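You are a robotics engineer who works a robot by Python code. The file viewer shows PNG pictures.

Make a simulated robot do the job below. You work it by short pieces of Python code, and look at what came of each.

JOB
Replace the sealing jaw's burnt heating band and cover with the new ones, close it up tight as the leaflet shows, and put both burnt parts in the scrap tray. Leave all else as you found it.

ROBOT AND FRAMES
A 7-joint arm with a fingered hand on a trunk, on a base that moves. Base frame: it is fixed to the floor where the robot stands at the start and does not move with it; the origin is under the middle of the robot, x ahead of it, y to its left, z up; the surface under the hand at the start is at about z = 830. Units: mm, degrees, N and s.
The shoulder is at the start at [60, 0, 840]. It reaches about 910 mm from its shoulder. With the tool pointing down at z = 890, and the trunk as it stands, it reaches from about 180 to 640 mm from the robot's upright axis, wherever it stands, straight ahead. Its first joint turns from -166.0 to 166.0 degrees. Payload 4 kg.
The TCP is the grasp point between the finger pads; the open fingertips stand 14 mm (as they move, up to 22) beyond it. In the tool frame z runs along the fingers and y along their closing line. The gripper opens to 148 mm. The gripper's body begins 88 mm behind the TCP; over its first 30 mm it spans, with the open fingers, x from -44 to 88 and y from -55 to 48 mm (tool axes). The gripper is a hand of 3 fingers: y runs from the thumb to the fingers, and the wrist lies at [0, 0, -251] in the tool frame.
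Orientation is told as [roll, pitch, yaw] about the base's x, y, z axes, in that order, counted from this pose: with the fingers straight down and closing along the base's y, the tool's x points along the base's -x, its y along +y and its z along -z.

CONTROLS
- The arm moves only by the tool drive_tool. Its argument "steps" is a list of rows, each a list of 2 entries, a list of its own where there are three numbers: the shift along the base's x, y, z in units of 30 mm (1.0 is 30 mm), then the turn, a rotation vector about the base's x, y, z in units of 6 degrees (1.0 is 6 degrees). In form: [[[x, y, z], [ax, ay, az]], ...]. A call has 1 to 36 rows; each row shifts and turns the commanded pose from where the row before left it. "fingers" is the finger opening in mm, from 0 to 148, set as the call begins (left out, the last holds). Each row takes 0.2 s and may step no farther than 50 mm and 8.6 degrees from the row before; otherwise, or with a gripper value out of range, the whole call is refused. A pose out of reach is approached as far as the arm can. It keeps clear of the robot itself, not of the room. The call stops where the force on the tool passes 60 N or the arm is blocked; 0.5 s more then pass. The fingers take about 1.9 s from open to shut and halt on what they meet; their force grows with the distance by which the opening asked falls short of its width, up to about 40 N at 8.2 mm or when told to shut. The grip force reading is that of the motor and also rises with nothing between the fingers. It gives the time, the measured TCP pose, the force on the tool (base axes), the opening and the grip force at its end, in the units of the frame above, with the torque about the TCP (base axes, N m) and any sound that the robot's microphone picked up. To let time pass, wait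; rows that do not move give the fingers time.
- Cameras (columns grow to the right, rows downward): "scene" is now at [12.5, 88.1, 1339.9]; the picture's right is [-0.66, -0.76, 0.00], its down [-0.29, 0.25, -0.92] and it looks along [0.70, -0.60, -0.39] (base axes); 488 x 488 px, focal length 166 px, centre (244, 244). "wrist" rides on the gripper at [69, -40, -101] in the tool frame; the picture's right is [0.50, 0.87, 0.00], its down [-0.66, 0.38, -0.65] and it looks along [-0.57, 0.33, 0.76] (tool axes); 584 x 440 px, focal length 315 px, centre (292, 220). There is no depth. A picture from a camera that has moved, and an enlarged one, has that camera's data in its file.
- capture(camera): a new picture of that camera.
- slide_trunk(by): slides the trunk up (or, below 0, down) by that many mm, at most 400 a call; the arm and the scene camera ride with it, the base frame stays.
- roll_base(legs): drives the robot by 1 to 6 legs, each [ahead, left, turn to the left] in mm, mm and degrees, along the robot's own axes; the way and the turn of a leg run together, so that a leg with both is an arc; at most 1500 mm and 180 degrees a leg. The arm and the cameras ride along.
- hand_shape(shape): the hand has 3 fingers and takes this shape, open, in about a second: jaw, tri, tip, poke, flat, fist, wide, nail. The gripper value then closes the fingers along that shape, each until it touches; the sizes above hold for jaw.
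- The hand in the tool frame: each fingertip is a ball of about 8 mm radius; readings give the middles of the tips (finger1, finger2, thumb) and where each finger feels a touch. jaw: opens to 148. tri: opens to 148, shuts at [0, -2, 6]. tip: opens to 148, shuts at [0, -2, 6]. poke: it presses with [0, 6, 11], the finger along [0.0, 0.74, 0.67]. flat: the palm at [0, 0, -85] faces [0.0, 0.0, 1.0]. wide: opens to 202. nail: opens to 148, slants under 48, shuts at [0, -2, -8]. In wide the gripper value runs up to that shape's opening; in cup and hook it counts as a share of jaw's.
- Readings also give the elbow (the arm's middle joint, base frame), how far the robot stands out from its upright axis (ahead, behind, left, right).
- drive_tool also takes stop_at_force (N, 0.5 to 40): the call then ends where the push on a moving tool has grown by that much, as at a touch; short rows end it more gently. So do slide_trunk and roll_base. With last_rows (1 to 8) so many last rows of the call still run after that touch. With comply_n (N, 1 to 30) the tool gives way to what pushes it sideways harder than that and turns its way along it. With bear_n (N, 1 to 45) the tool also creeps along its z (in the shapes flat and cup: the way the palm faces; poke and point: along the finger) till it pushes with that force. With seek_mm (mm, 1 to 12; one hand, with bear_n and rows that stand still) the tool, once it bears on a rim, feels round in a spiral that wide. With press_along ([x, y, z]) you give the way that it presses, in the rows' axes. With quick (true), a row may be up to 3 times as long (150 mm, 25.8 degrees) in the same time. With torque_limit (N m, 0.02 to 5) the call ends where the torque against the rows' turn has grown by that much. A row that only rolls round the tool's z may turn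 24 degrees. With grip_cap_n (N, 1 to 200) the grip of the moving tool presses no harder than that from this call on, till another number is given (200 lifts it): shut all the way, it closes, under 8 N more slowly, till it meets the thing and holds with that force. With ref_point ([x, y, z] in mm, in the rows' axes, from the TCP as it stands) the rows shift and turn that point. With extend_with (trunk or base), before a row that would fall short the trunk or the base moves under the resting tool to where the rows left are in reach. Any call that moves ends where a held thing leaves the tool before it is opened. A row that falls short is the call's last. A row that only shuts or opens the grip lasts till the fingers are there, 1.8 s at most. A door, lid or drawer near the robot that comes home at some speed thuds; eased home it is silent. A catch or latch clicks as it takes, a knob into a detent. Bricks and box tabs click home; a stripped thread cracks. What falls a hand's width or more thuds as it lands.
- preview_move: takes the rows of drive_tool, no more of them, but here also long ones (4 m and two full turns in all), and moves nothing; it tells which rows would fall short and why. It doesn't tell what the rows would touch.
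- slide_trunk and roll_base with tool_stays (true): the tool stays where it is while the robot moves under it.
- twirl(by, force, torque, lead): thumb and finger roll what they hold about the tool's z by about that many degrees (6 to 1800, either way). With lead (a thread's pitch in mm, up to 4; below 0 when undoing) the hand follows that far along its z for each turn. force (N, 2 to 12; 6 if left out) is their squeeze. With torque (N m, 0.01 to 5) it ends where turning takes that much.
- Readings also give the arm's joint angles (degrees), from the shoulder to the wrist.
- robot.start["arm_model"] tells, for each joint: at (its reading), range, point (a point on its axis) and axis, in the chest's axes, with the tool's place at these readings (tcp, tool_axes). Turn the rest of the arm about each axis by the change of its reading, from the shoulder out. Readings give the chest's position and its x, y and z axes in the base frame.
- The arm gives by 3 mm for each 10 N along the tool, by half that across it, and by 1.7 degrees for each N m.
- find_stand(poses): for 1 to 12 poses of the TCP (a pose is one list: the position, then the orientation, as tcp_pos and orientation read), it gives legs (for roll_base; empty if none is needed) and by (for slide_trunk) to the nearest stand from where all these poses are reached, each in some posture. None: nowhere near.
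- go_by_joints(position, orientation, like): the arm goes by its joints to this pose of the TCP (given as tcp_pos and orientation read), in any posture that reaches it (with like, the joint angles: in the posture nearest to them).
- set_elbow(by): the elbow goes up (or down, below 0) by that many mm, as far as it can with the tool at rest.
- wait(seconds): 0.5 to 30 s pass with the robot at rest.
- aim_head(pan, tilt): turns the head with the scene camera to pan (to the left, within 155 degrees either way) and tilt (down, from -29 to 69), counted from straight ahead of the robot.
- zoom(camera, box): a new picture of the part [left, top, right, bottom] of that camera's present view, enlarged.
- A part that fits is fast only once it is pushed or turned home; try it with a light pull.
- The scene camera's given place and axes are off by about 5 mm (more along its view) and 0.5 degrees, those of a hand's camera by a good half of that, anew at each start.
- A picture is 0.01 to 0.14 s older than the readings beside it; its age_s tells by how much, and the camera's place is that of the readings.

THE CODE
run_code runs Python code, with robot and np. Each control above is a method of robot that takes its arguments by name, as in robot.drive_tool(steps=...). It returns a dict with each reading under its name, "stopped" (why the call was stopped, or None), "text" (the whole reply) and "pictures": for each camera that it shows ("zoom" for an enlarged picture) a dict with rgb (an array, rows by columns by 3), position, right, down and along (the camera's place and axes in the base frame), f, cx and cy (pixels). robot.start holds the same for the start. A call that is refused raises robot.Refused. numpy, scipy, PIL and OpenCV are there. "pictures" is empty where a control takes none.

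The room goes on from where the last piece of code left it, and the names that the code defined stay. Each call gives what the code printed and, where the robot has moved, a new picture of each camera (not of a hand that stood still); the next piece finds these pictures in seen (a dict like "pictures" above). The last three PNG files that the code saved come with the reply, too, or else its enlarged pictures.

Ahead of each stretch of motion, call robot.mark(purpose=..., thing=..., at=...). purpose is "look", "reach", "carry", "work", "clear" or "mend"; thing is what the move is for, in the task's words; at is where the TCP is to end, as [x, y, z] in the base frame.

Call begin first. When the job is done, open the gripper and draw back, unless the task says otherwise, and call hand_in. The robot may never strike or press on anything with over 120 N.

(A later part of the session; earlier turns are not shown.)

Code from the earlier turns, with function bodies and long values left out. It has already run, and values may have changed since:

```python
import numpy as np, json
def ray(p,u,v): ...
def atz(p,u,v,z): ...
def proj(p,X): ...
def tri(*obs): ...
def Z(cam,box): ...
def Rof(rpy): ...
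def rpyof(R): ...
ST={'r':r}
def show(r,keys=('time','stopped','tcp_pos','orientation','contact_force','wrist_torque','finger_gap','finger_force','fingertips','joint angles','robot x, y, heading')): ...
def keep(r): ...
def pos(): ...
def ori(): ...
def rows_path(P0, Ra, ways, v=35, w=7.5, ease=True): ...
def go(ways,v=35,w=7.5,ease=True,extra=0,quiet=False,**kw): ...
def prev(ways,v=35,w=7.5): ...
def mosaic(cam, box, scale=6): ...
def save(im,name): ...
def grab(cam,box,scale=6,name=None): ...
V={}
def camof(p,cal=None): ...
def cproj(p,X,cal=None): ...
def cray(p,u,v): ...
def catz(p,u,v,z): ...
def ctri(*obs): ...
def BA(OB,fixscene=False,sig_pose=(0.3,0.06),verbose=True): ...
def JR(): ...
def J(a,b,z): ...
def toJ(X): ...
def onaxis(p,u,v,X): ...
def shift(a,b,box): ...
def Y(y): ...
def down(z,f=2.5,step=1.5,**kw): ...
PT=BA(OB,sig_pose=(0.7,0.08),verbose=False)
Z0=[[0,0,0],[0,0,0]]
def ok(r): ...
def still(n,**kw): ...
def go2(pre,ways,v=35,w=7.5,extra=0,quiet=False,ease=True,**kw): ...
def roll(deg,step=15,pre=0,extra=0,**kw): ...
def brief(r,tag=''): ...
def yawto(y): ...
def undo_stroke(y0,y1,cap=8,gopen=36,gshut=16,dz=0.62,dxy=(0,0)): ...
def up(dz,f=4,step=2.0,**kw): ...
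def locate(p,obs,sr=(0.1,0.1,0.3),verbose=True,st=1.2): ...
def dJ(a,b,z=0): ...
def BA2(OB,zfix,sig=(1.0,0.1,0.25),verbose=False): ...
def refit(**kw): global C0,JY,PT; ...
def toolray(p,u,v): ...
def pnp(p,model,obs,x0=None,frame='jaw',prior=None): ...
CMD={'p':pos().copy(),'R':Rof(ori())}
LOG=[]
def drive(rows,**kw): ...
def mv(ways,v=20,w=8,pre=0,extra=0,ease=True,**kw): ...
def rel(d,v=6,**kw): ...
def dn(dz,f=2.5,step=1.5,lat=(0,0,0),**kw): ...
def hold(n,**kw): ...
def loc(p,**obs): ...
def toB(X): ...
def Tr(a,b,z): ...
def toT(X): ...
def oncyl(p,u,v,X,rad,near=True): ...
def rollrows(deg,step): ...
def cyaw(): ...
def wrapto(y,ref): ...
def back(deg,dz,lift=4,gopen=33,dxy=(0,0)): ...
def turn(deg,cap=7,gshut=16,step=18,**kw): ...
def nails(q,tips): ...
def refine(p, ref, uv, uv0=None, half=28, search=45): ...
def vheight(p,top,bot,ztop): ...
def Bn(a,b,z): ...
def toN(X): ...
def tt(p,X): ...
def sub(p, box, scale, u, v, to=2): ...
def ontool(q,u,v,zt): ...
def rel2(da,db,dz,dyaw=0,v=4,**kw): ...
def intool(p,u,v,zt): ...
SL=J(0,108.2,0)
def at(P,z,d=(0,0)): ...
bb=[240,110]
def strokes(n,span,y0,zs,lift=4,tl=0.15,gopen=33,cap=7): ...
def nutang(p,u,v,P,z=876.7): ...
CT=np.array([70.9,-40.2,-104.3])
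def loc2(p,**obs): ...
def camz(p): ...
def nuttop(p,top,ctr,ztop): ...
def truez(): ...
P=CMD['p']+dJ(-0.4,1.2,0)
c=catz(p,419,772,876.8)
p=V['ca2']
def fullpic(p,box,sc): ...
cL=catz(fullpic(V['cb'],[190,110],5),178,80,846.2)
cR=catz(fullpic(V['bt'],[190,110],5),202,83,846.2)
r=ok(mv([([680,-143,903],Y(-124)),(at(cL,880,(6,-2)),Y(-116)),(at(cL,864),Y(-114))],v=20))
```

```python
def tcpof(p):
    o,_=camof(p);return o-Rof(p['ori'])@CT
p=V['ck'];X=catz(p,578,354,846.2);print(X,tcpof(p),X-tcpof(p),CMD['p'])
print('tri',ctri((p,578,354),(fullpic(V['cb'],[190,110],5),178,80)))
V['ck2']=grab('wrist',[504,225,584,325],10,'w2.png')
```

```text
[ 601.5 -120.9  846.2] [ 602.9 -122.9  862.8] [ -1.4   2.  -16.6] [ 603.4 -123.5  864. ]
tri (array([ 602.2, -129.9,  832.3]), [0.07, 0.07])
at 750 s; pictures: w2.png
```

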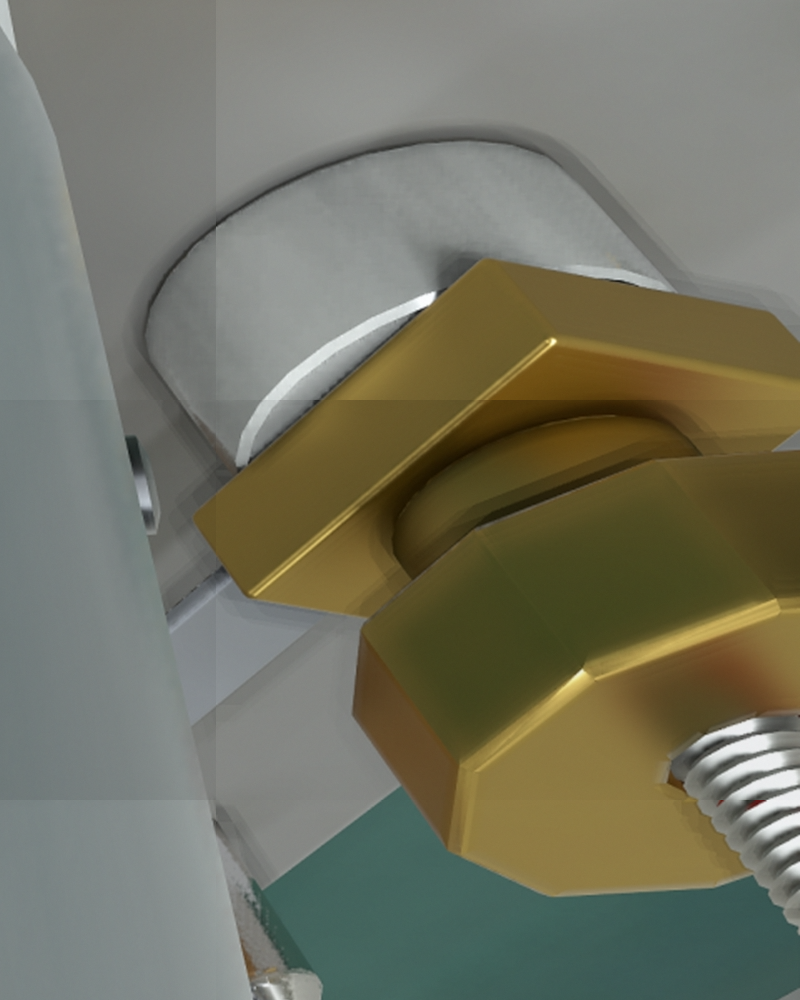

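```python
r=ok(mv([(CMD['p']+[-1.3,1.6,-6],None),(np.r_[CMD['p'][:2]+[-1.3,1.6],846.0],None)],v=6))
r=hold(5,fingers=6,grip_cap_n=6)
V['cl']=grab('wrist',[190,110,400,280],5,'w.png');print(tcpof(V['cl']))
```

```text
751.0 [601.3, -121.9, 845.8] [0.1, 0.0, -114.7] F [0.2, -0.6, 0.0] T 0.04 gap 32.7 0.0  
time: 752.8
tcp_pos: [601.4, -122.1, 845.8]
orientation: [0.1, 0.0, -114.7]
contact_force: [0.7, -0.5, -0.8]
mean force: [-0.12, -0.13, 0.11]
wrist_torque: [-0.04, 0.01, -0.01]
finger_gap: 11.7
finger_force: 5.9
fingertips: [[12.6, 7.7, 5.2], [-11.7, 7.3, 5.4], [-0.3, -11.9, 4.8]]
touch: [[7.0, 4.2, 5.4], [-5.3, 4.7, 5.5], [0.6, -6.2, 5.2]]
joint angles: [-21.0, 43.9, -4.3, 104.9, 5.9, 31.3, 37.6]
joints allow a turn about the tool's z of: [180.0, -260.0]
robot x, y, heading: [102.9, -263.3, 0.1]
[ 600.4 -123.4  844.2]
at 753 s; pictures: scene, wrist, w.png
```

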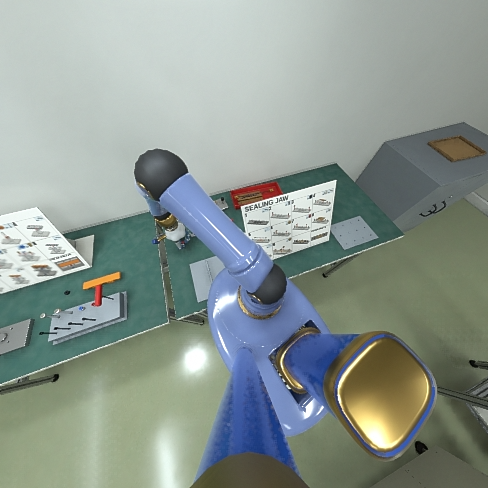

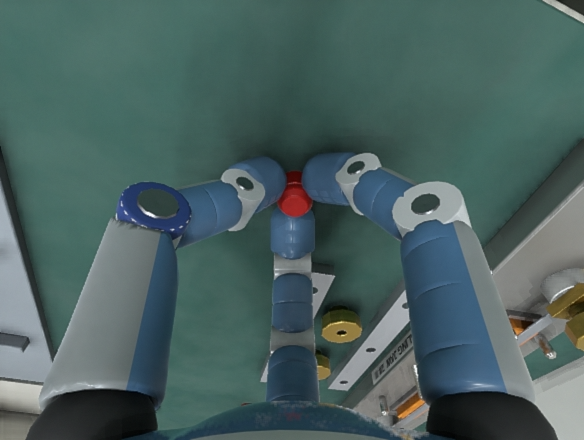

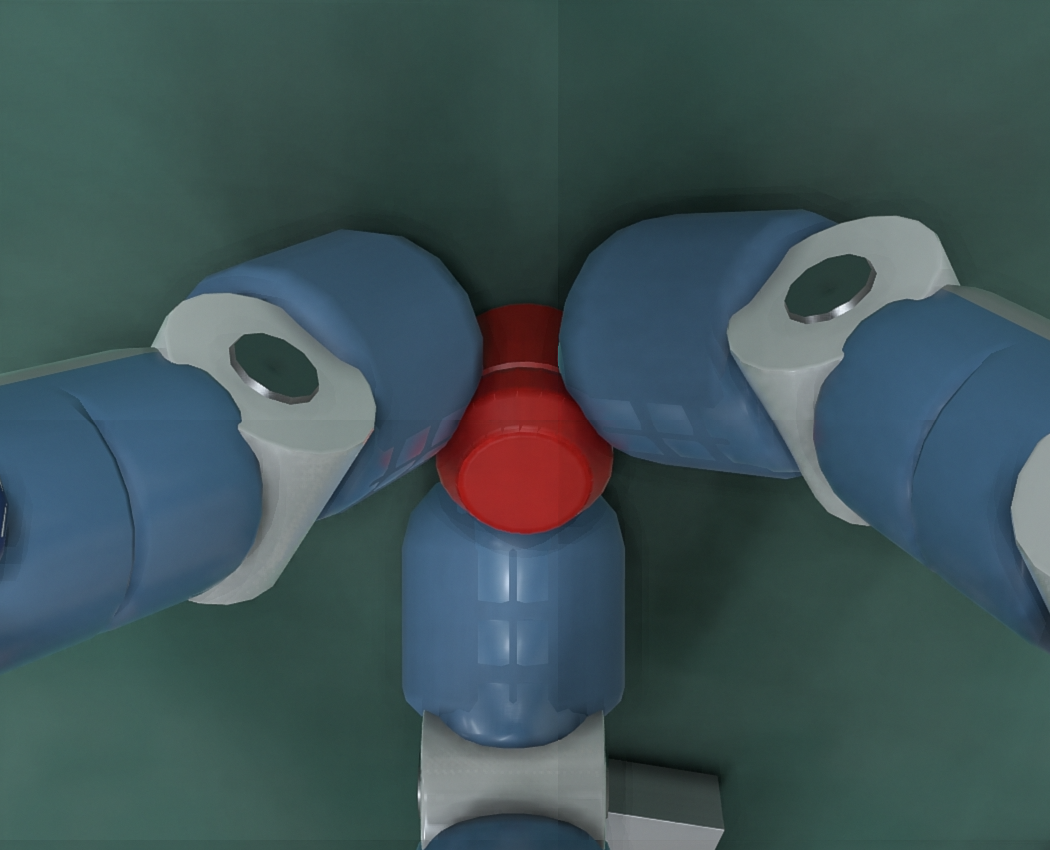

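```python
robot.mark(purpose='carry',thing='left red cap',at=list(map(float,at(SL,893))))
r=ok(mv([(CMD['p']+[0,0,25],None),([660,-137,908],Y(-121)),(at(SL,912),Y(-128)),(at(SL,907),Y(-128))],v=18));show(r)
V['cm']=grab('wrist',[0,0,584,440],2,'w.png')
V['cm2']=grab('wrist',[240,110,350,240],8,'w2.png')
V['scm']=grab('scene',[163,203,187,228],40,'s.png')
```

```text
755.9 [745.5, -160.7, 905.3] [0.3, -0.1, -128.5] F [0.1, 0.0, -0.5] T 0.03 gap 11.4 6.0  
time: 755.9
tcp_pos: [745.5, -160.7, 905.3]
orientation: [0.3, -0.1, -128.5]
contact_force: [0.1, 0.0, -0.5]
wrist_torque: [-0.04, 0.02, 0.03]
finger_gap: 11.4
finger_force: 6.0
fingertips: [[11.2, 7.7, 6.1], [-11.7, 7.3, 5.4], [-0.3, -11.9, 4.8]]
touch: [[6.7, 4.7, 5.1], [-6.2, 6.3, 5.4], [1.0, -5.4, 5.0]]
joint angles: [-14.5, 55.5, -8.6, 67.0, 8.2, 58.0, 43.8]
joints allow a turn about the tool's z of: [150.0, -250.0]
robot x, y, heading: [102.9, -263.3, 0.1]
at 756 s; pictures: scene, wrist, w.png, w2.png, s.png
```

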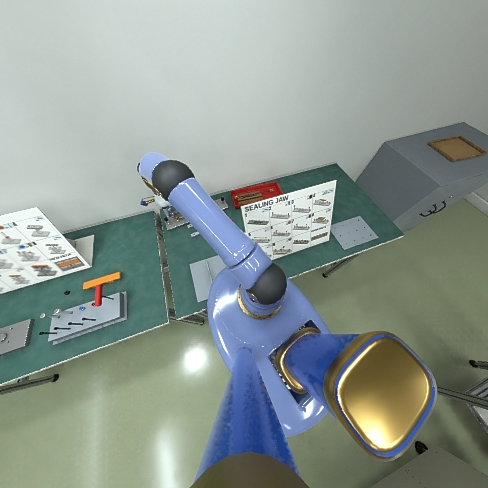

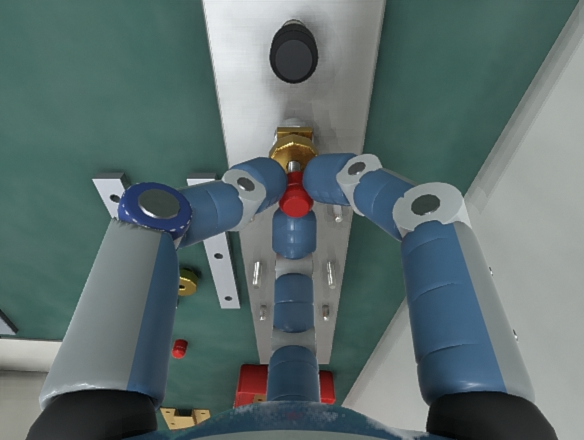

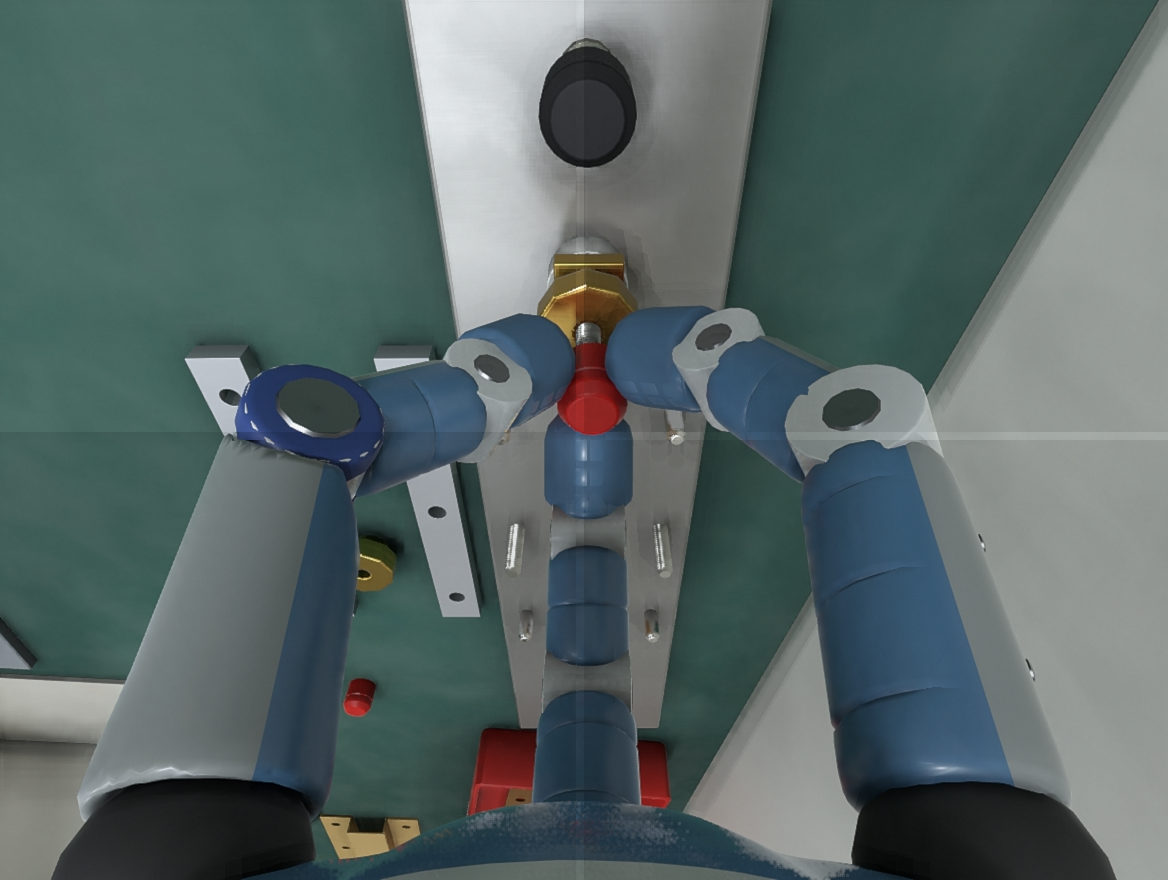

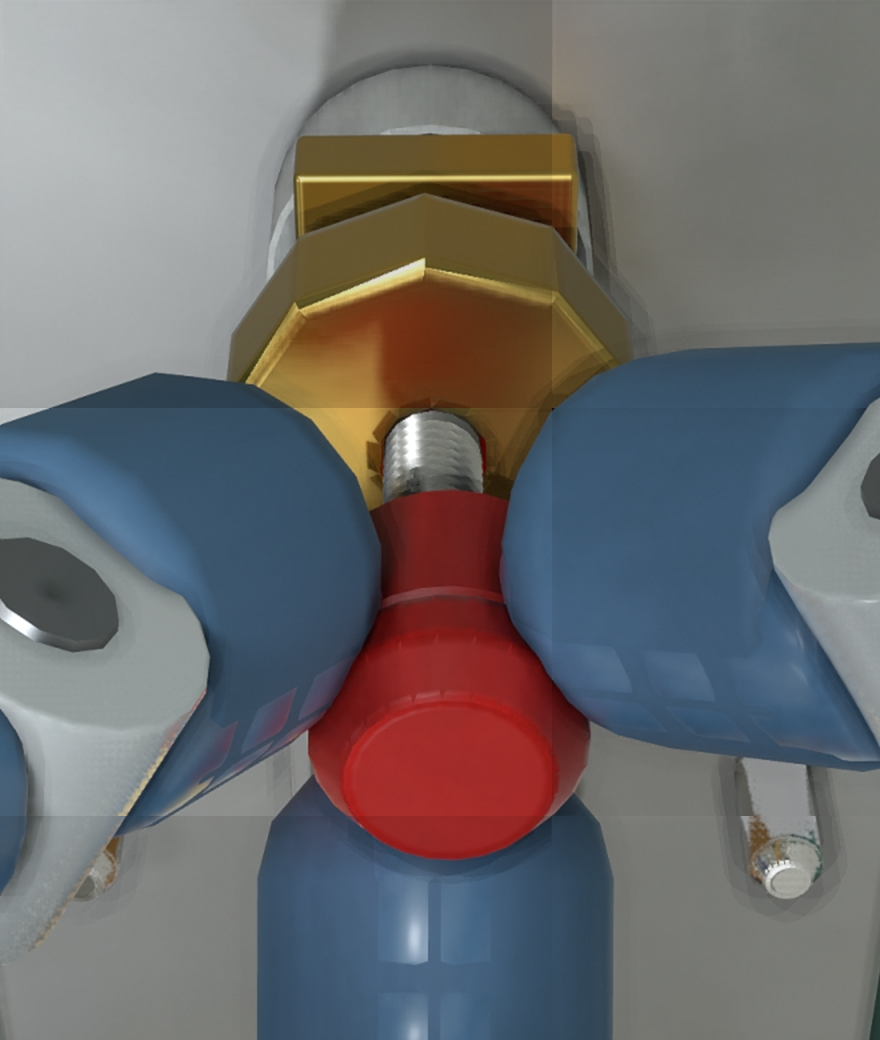

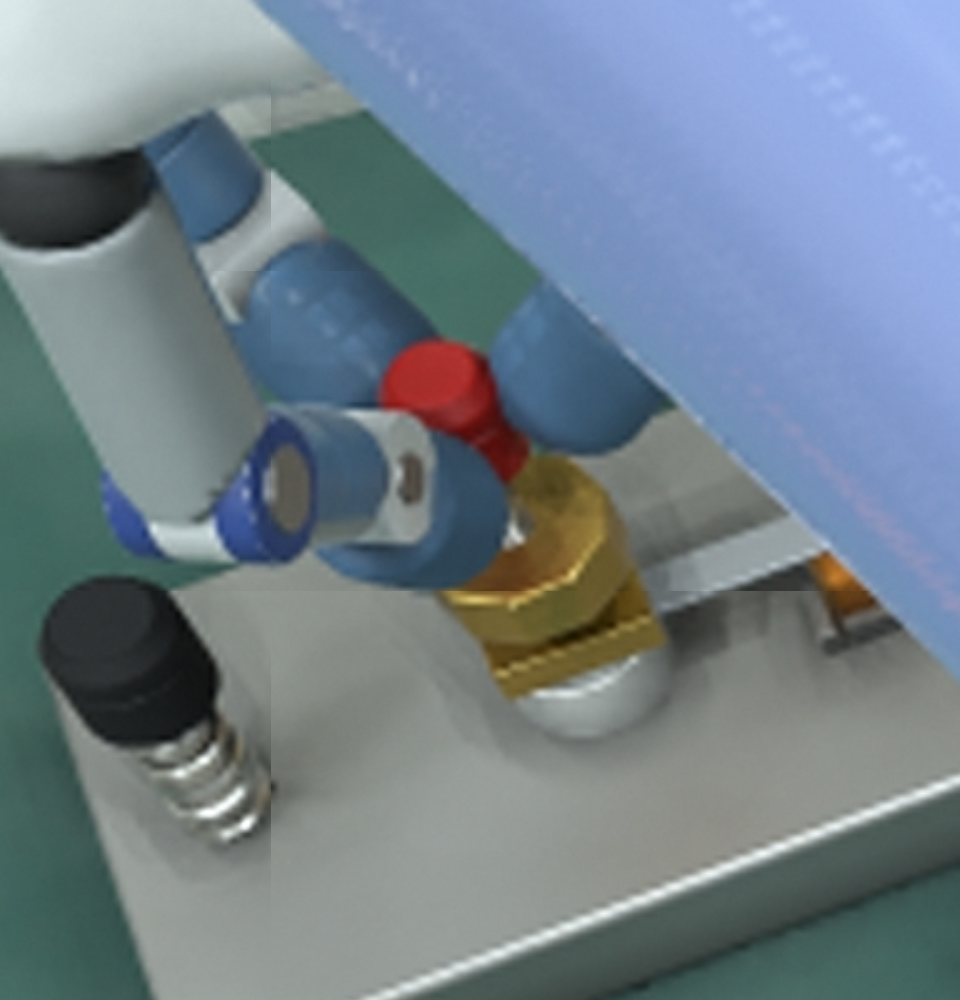

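```python
PT['nutLtop']=J(0,108.2,876.8)
q=loc2(V['cm'],blkL=(588,119),pBL=sub(0,bb,8,788,881),studF=(511,569),studB=(665,571),nutLtop=sub(0,bb,8,433,455))
u,v=sub(0,bb,8,448,776)
for z_ in (-1.5,-0.7,0,0.7):
    X=ontool(q,u,v,z_);print('cap top',z_,toJ(X),q['R'].T@(X-q['TCP']))
for z in (906,907): print(toJ(catz(V['scm'],431,373,z)))
print(toJ(catz(V['scm'],102,627,886.3)))
print('tri',toJ(ctri((q,u,v),(V['scm'],431,373))[0]))
```

```text
res [[0.5, 1.1], [-0.9, -1.6], [1.3, 3.0], [-0.4, 1.1], [-0.7, -2.6]] tcp(jaw) [ -0.4 108.  906.7] rpy [   0.3   -0.2 -128.4] true-cmd [-0.4 -0.2 -0.3]
cap top -1.5 [  0.9 107.5 908.2] [ 0.2  1.4 -1.5]
cap top -0.7 [  0.9 106.8 907.4] [-0.3  1.7 -0.7]
cap top 0 [  0.9 106.3 906.7] [-0.8  2.   0. ]
cap top 0.7 [  0.9 105.7 906. ] [-1.3  2.3  0.7]
[  3.7 107.6 906. ]
[  2.7 107.5 907. ]
[  1.  159.1 886.3]
tri [  1.  107.4 908.5]
at 756 s; pictures: none, as the robot has not moved
```

```python
r=dn(15,f=4,step=1.5,lat=dJ(-0.9,0.9,0))
print(toJ(pos()),toJ(CMD['p']))
V['cn']=grab('wrist',[0,0,584,440],2)
V['cn2']=grab('wrist',[240,110,350,240],8,'w2.png');print(toJ(tcpof(V['cn'])))
```

```text
time: 758.9
tcp_pos: [745.2, -160.3, 893.2]
orientation: [0.3, 0.0, -128.5]
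contact_force: [0.4, -0.2, 1.8]
wrist_torque: [0.02, 0.02, 0.02]
finger_gap: 11.9
finger_force: 6.2
fingertips: [[12.1, 8.2, 5.4], [-11.0, 8.2, 5.4], [0.0, -11.3, 5.9]]
touch: [[7.4, 4.8, 3.4], [-6.8, 5.7, 5.4], [0.7, -5.8, 4.0]]
joint angles: [-14.6, 56.5, -8.5, 67.5, 8.3, 56.4, 43.8]
joints allow a turn about the tool's z of: [150.0, -250.0]
robot x, y, heading: [102.9, -263.3, 0.1]
stopped in row 11: the force on the tool changed by as much as was asked; the commanded pose now lies on the row's line, as far along as the tool got
[ -1.5 108.1 893.2] [ -0.9 109.1 893.2]
[ -1.9 107.8 892.9]
at 759 s; pictures: scene, wrist, w2.png
```

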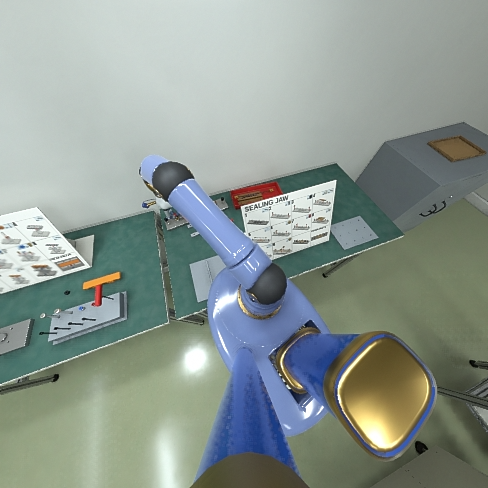

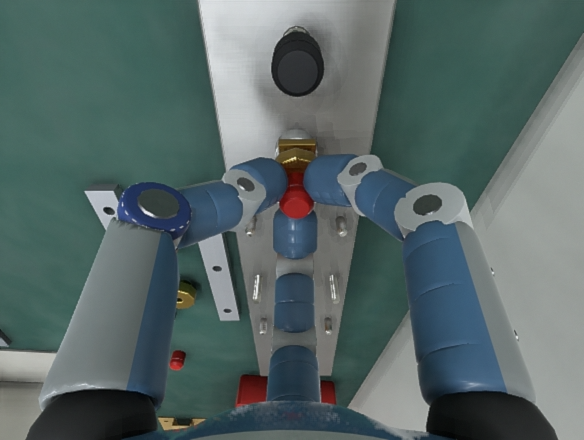

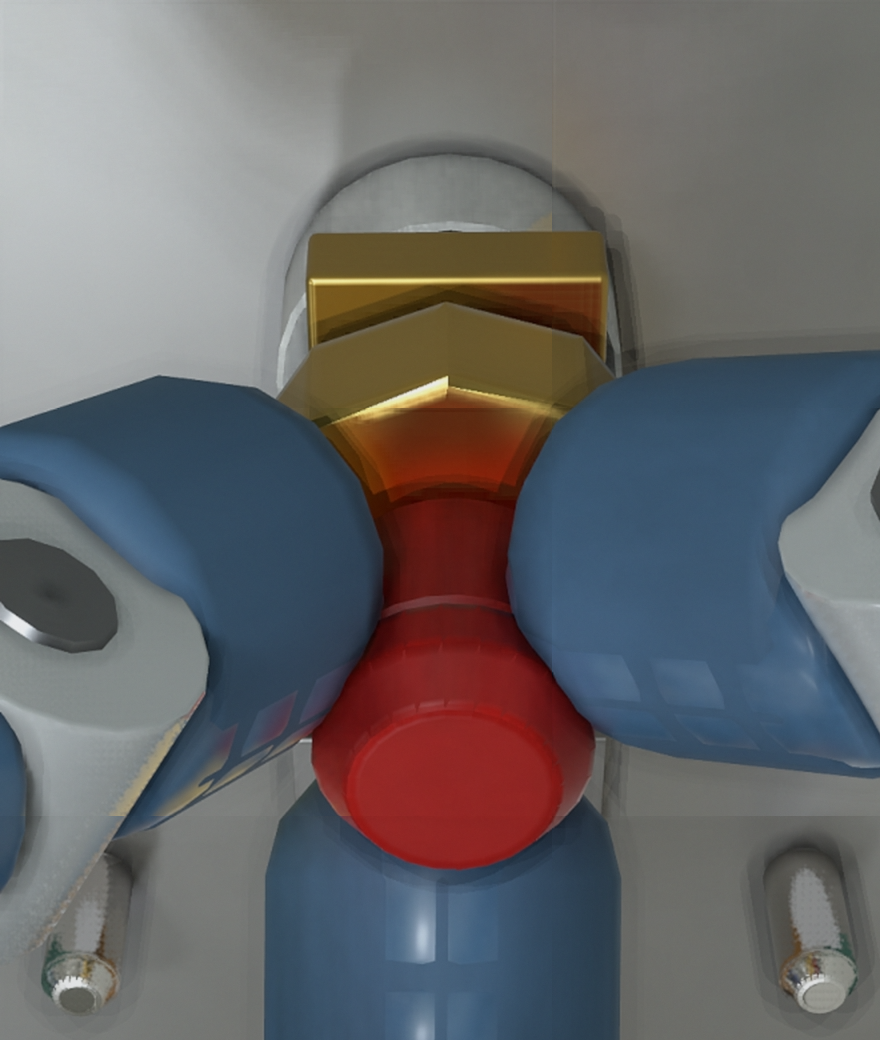

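```python
q=loc2(V['cn'],blkL=(595,146),pBL=sub(0,bb,8,822,994),pFL=sub(0,bb,8,76,997))
print('cap top',onaxis(q,*sub(0,bb,8,453,789),SL))
r=drive([Z0]*2+[[[0,0,-0.8/30],[0,0,0]]]*6,grip_cap_n=14,stop_at_force=12);show(r,None)
V['co']=grab('wrist',[0,0,584,440],2)
V['co2']=grab('wrist',[240,110,350,240],8,'w2.png');print(toJ(tcpof(V['co'])))
```

```text
res [[0.1, -0.5], [-0.6, 0.3], [0.5, 0.3]] tcp(jaw) [ -1.6 108.6 893. ] rpy [   0.3   -0.  -128.5] true-cmd [-0.7 -0.5 -0.2]
cap top [ 746.7 -160.4  896.2]
time: 760.7
tcp_pos: [745.2, -158.5, 890.9]
orientation: [0.4, 0.1, -128.6]
contact_force: [0.1, 0.9, 7.7]
wrist_torque: [0.02, -0.06, -0.04]
finger_gap: 13.5
finger_force: 14.0
shape: tip
fingertips: [[11.1, 7.7, 5.0], [-10.5, 6.2, 3.4], [0.2, -10.4, 4.4]]
touch: [[8.4, 5.0, 5.2], [-6.4, 5.1, 4.2], [0.6, -6.7, 3.7]]
joint angles: [-14.5, 56.8, -8.5, 67.4, 8.3, 56.1, 43.8]
elbow: [458.5, -189.6, 1290.4]
joints allow a turn about the tool's z of: [150.0, -250.0]
trunk travel left (down, up): [-572.0, 18.0]
robot x, y, heading: [102.9, -263.3, 0.1]
stands out: [698.0, 349.0, 323.0, 321.0]
chest position: [104.8, -260.6, 1136.9]
chest axes: [[1.0, 0.0002, 0.0004], [-0.0002, 1.0, -0.0001], [-0.0004, 0.0001, 1.0]]
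head pan, tilt: [-35.0, 61.9]
[ -0.9 108.4 891.3]
at 761 s; pictures: scene, wrist, w2.png
```

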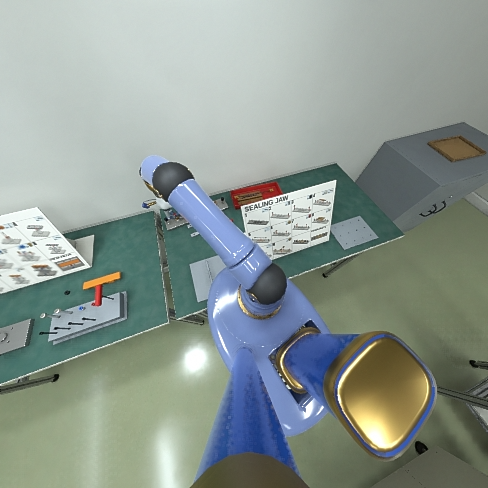

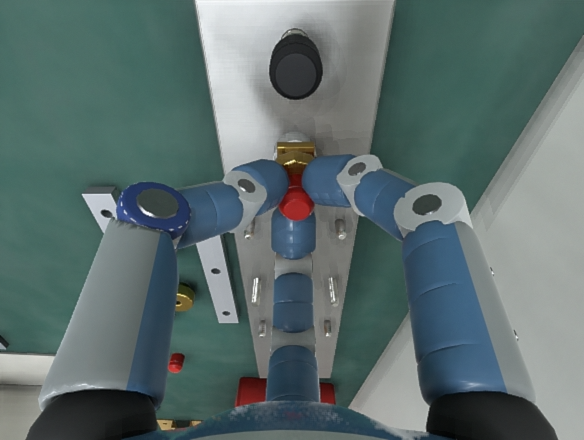

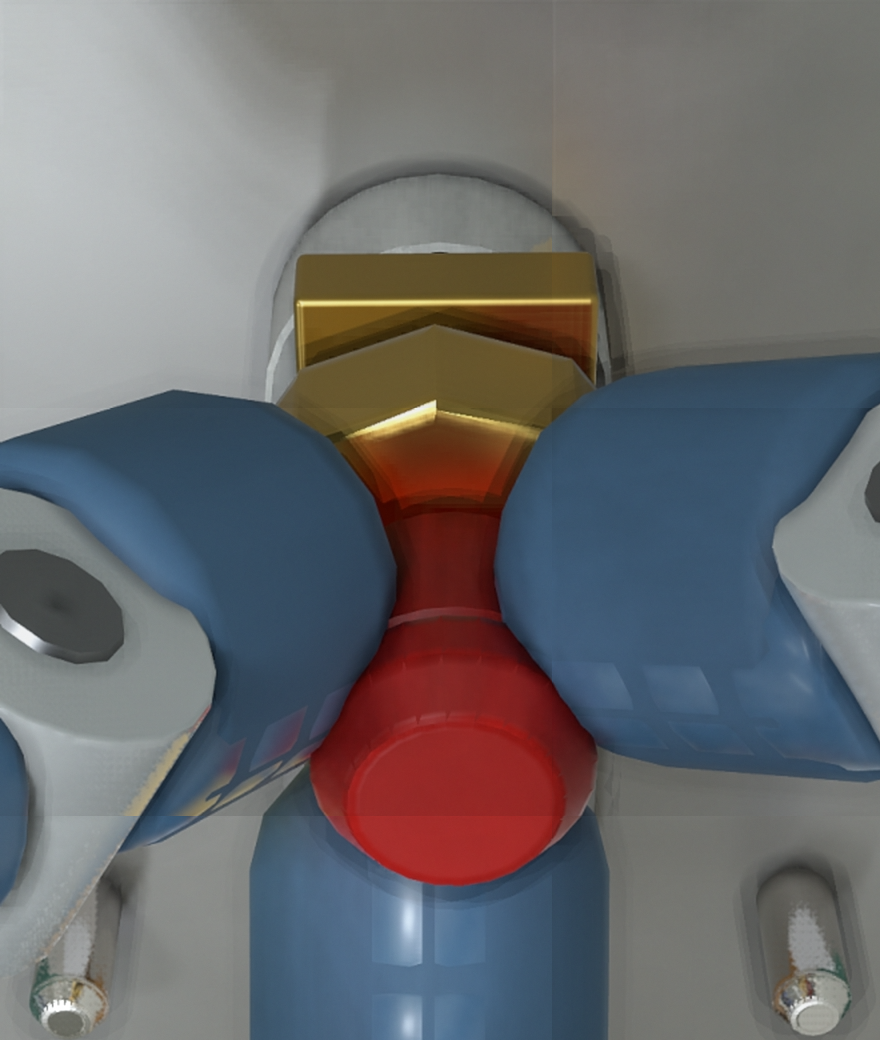

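```python
q=loc2(V['co'],blkL=(592,151),pBL=sub(0,bb,8,817,1017),pFL=sub(0,bb,8,65,1020))
print('cap top',onaxis(q,*sub(0,bb,8,453,803),SL))
print('nut corner',toJ(catz(q,*sub(0,bb,8,436,402),876.3)))
print(PT['capL'],PT['capR'],ST['r'].keys())
```

```text
res [[0.2, -0.3], [-1.0, -0.1], [0.3, 0.5]] tcp(jaw) [ -1.6 108.7 891.2] rpy [   0.4    0.1 -128.7] true-cmd [-0.7 -0.4  2.8]
cap top [ 747.1 -160.4  895.1]
nut corner [ -0.2 120.7 876.3]
[ 746.8 -160.   893.8] [ 715.5 -373.7  894.3] dict_keys(['stopped', 'text', 'time', 'tcp_pos', 'orientation', 'contact_force', 'wrist_torque', 'finger_gap', 'finger_force', 'shape', 'fingertips', 'touch', 'joint angles', 'elbow', "joints allow a turn about the tool's z of", 'trunk travel left (down, up)', 'robot x, y, heading', 'stands out', 'chest position', 'chest axes', 'head pan, tilt', 'pictures'])
at 761 s; pictures: none, as the robot has not moved
```

```python
r=drive([[[0,0,-0.8/30],[0,0,0]]]*6+[Z0],stop_at_force=11);show(r,None)
V['cp']=grab('wrist',[0,0,584,440],2)
V['cp2']=grab('wrist',[240,110,350,250],8,'w2.png');print(toJ(tcpof(V['cp'])))
```

```text
time: 762.8
tcp_pos: [747.7, -160.0, 891.7]
orientation: [0.5, 0.5, -128.5]
contact_force: [-2.3, -0.8, 4.3]
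wrist_torque: [-0.01, 0.04, -0.02]
finger_gap: 13.4
finger_force: 13.7
shape: tip
fingertips: [[11.5, 6.8, 4.6], [-10.9, 4.6, 3.6], [0.2, -10.4, 4.4]]
touch: [[7.8, 4.5, 3.8], [-6.0, 3.5, 4.6], [0.5, -5.8, 4.5]]
joint angles: [-14.5, 56.7, -8.4, 67.5, 8.4, 55.7, 43.7]
elbow: [458.5, -189.6, 1290.4]
joints allow a turn about the tool's z of: [150.0, -250.0]
trunk travel left (down, up): [-572.0, 18.0]
robot x, y, heading: [102.9, -263.3, 0.1]
stands out: [699.0, 349.0, 323.0, 321.0]
chest position: [103.9, -261.7, 1135.5]
chest axes: [[1.0, 0.0, 0.0004], [0.0, 1.0, 0.0], [-0.0004, 0.0, 1.0]]
head pan, tilt: [-35.0, 61.9]
stopped in row 7: the force on the tool changed by as much as was asked; the commanded pose now lies on the row's line, as far along as the tool got
[  0.4 109.2 889.7]
at 763 s; pictures: scene, wrist, w2.png
```

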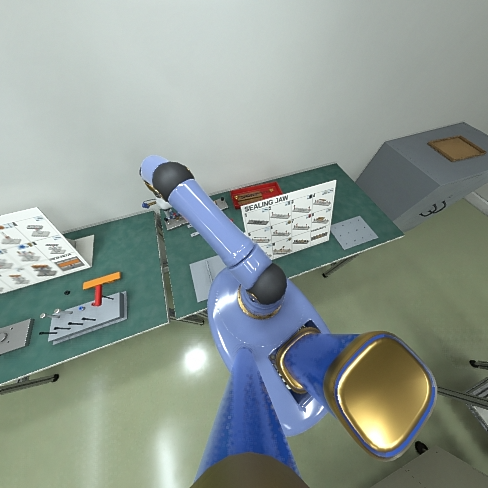

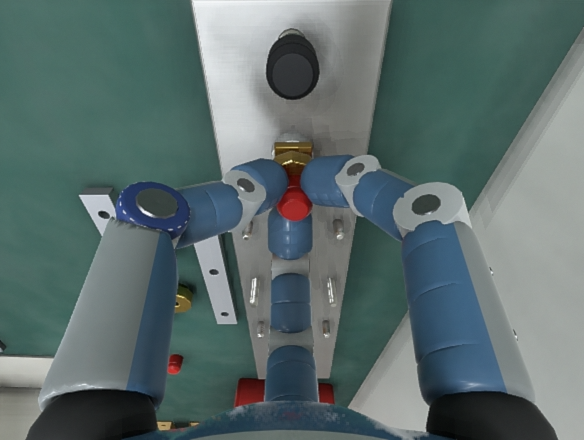

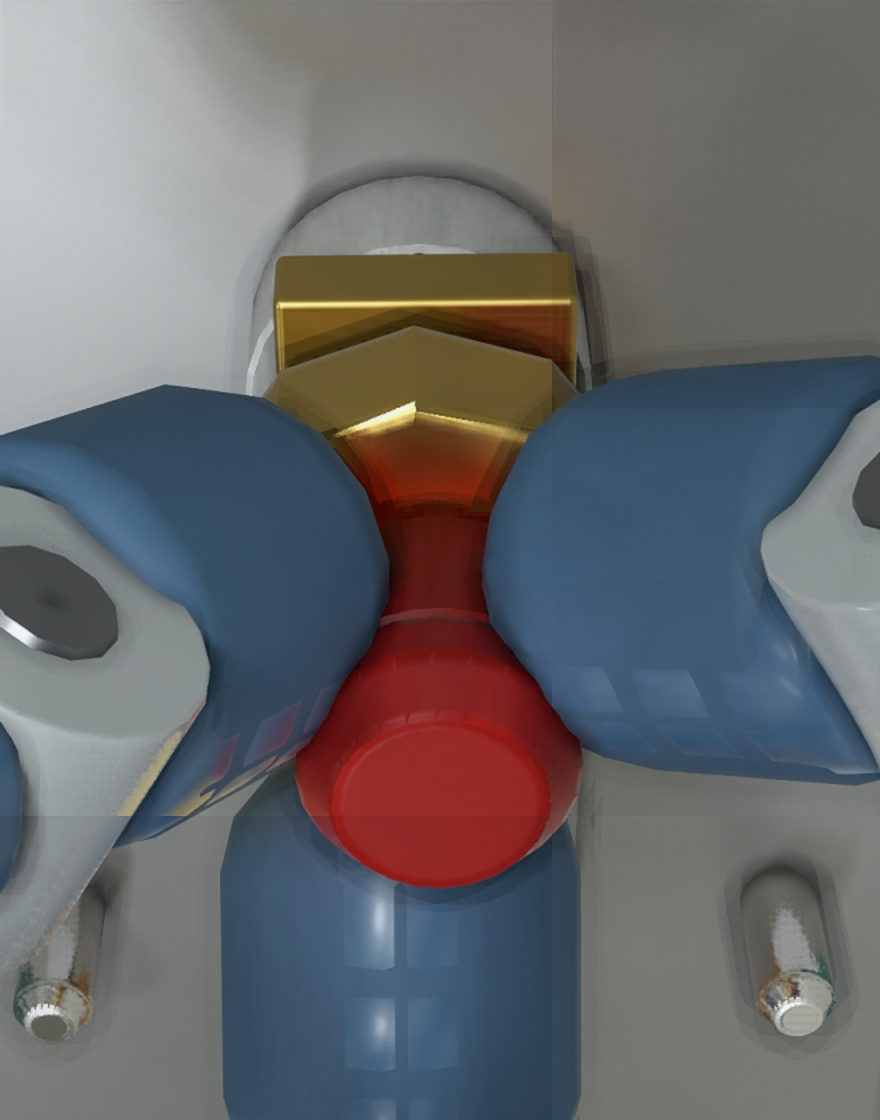

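```python
print(toJ(CMD['p']))
r=drive([[list(dJ(-1.0,0,1.0)/30),[0,0,0]]]+[[[0,0,0.7/30],[0,0,0]]]*3+[Z0]*3);show(r,None)
V['cq']=grab('wrist',[0,0,584,440],2)
V['cq2']=grab('wrist',[240,110,350,250],8,'w2.png');print(toJ(tcpof(V['cq'])))
```

```text
[ -0.9 109.1 888.4]
time: 764.4
tcp_pos: [746.9, -159.8, 893.1]
orientation: [0.4, 0.2, -128.6]
contact_force: [-1.2, -1.4, -0.1]
mean force: [-1.24, -0.91, 0.02]
wrist_torque: [0.01, 0.01, 0.03]
finger_gap: 12.6
finger_force: 14.8
shape: tip
fingertips: [[10.2, 5.5, 4.9], [-9.7, 6.0, 5.6], [-0.7, -11.3, 5.3]]
touch: [[6.9, 3.1, 3.4], [-6.2, 5.3, 4.3], [0.7, -5.2, 3.3]]
joint angles: [-14.6, 56.4, -8.5, 67.8, 8.3, 55.8, 43.8]
elbow: [455.6, -190.4, 1292.7]
joints allow a turn about the tool's z of: [150.0, -250.0]
trunk travel left (down, up): [-572.0, 18.0]
robot x, y, heading: [102.9, -263.3, 0.1]
stands out: [698.0, 349.0, 323.0, 321.0]
chest position: [104.4, -261.7, 1135.7]
chest axes: [[1.0, 0.0, 0.0], [0.0, 1.0, 0.0], [0.0, 0.0, 1.0]]
head pan, tilt: [-35.0, 61.9]
[ -1.9 108.6 892.3]
at 764 s; pictures: scene, wrist, w2.png
```

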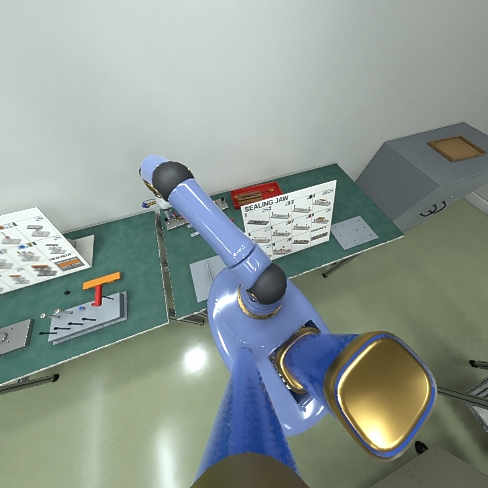

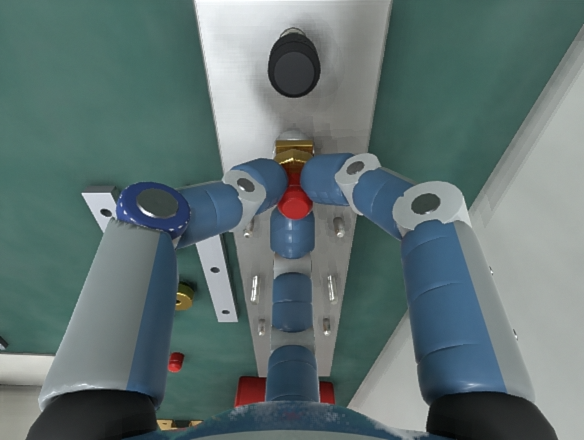

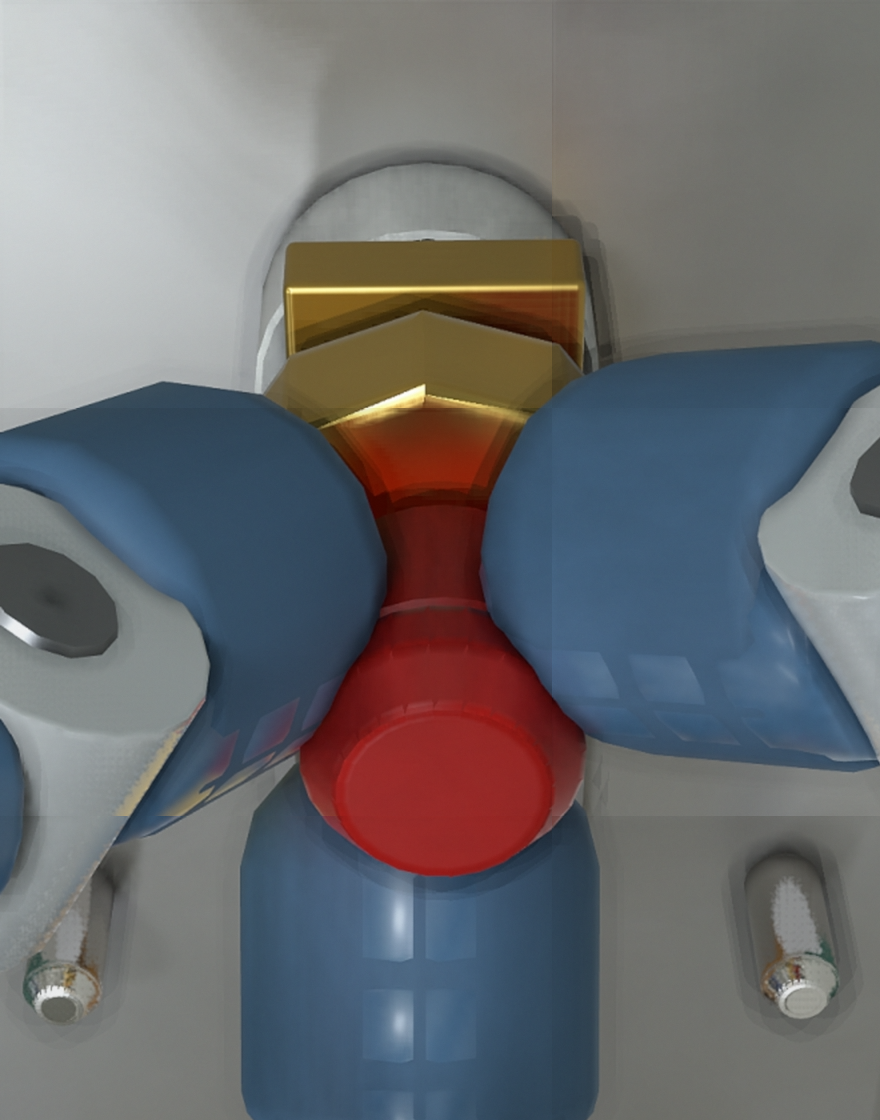

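```python
r=drive([[[0,0,0.8/30],[0,0,0]]]*2+[Z0]*4);show(r)
V['cr']=grab('wrist',[0,0,584,440],2)
V['cr2']=grab('wrist',[240,110,350,250],8,'w2.png');print(toJ(tcpof(V['cr'])))
```

```text
time: 765.7
tcp_pos: [745.4, -160.4, 893.6]
orientation: [0.4, 0.2, -128.6]
contact_force: [-1.6, -1.2, -0.2]
mean force: [-0.83, -0.9, -0.12]
wrist_torque: [0.02, 0.05, 0.01]
finger_gap: 12.5
finger_force: 14.2
fingertips: [[10.2, 5.5, 4.9], [-9.7, 6.0, 5.6], [-0.7, -11.3, 5.3]]
touch: [[7.3, 4.1, 4.5], [-6.2, 5.1, 4.4], [1.0, -5.5, 3.0]]
joint angles: [-14.6, 56.2, -8.5, 67.9, 8.3, 55.9, 43.8]
joints allow a turn about the tool's z of: [150.0, -250.0]
robot x, y, heading: [102.9, -263.3, 0.1]
[ -1.2 108.2 893.4]
at 766 s; pictures: scene, wrist, w2.png
```

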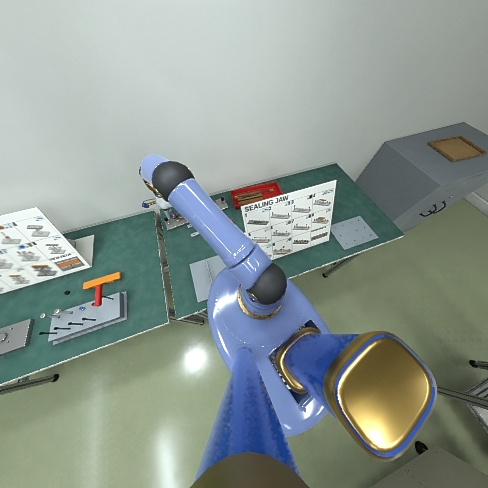

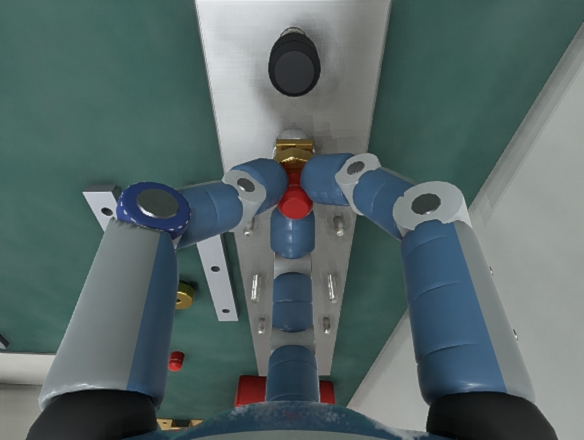

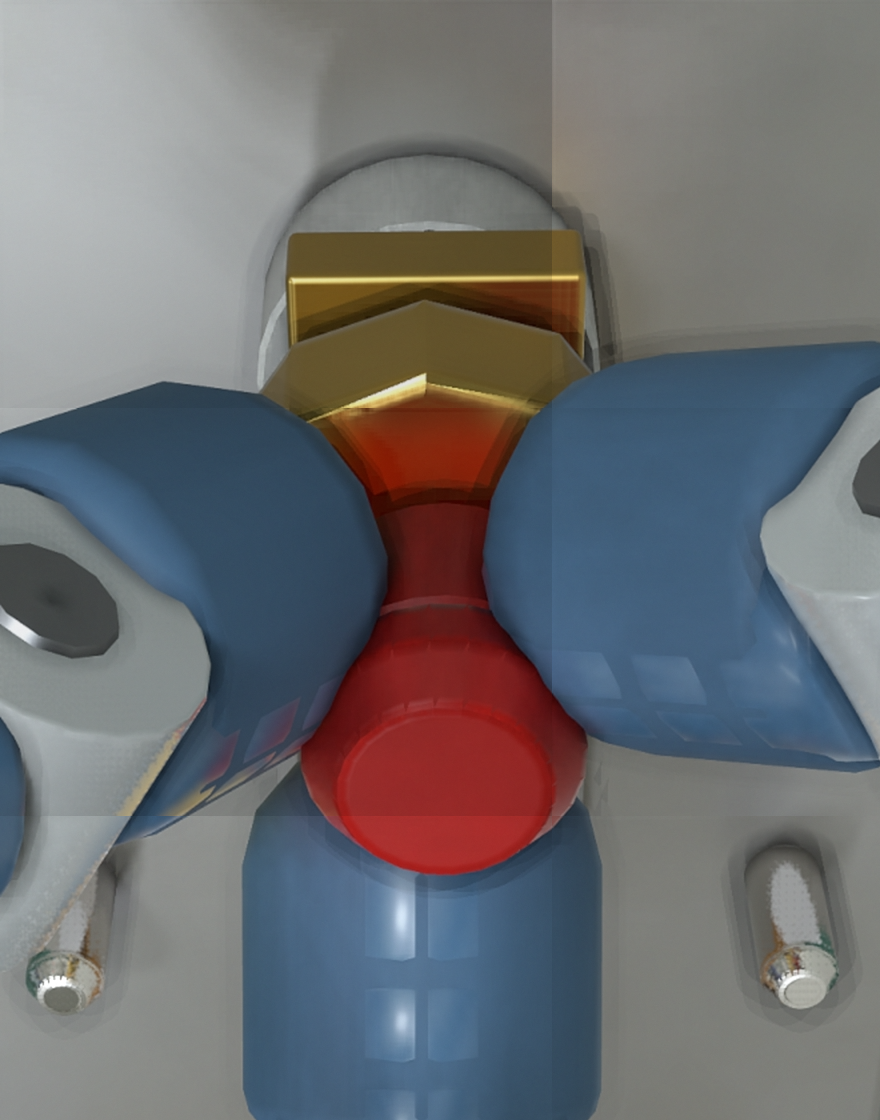

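```python
save(V['ap']['rgb'],'a.png');save(V['ao']['rgb'],'b.png')
V['scr']=grab('scene',[163,203,187,228],40,'s.png')
for t,d,e,rr in LOG:
    if 255<t<345: print(round(t,1),d.round(1),e.round(1))
```

```text
317.6 [ 10.1   4.2 -53.3] [-0.  -0.9  0.5]
320.9 [  0.   0. -27.] [-0.1 -0.2  0. ]
322.8 [0. 0. 0.] [0. 0. 0.]
324.4 [-0.3 -0.3 11.5] [-0.1 -1.   0.2]
327.5 [ 0.   0.  53.5] [ 0.  -0.   0.3]
331.3 [ -68.3 -312.6  -26.4] [ 0.3 -1.4 -1.3]
333.5 [  0.   0. -36.] [ 0.2 -1.  -0.6]
334.6 [  0.   0. -10.] [ 1.4 -0.3 -0.4]
337.9 [ 0.2 15.8 91. ] [-0.1 -0.3 -0.6]
341.8 [ 42.8 179.9 -10. ] [ 0.4  0.6 -0.5]
343.6 [ -0.1  -0.6 -28.7] [ 1.2 -1.2 -1.8]
at 766 s; pictures: a.png, b.png, s.png
```

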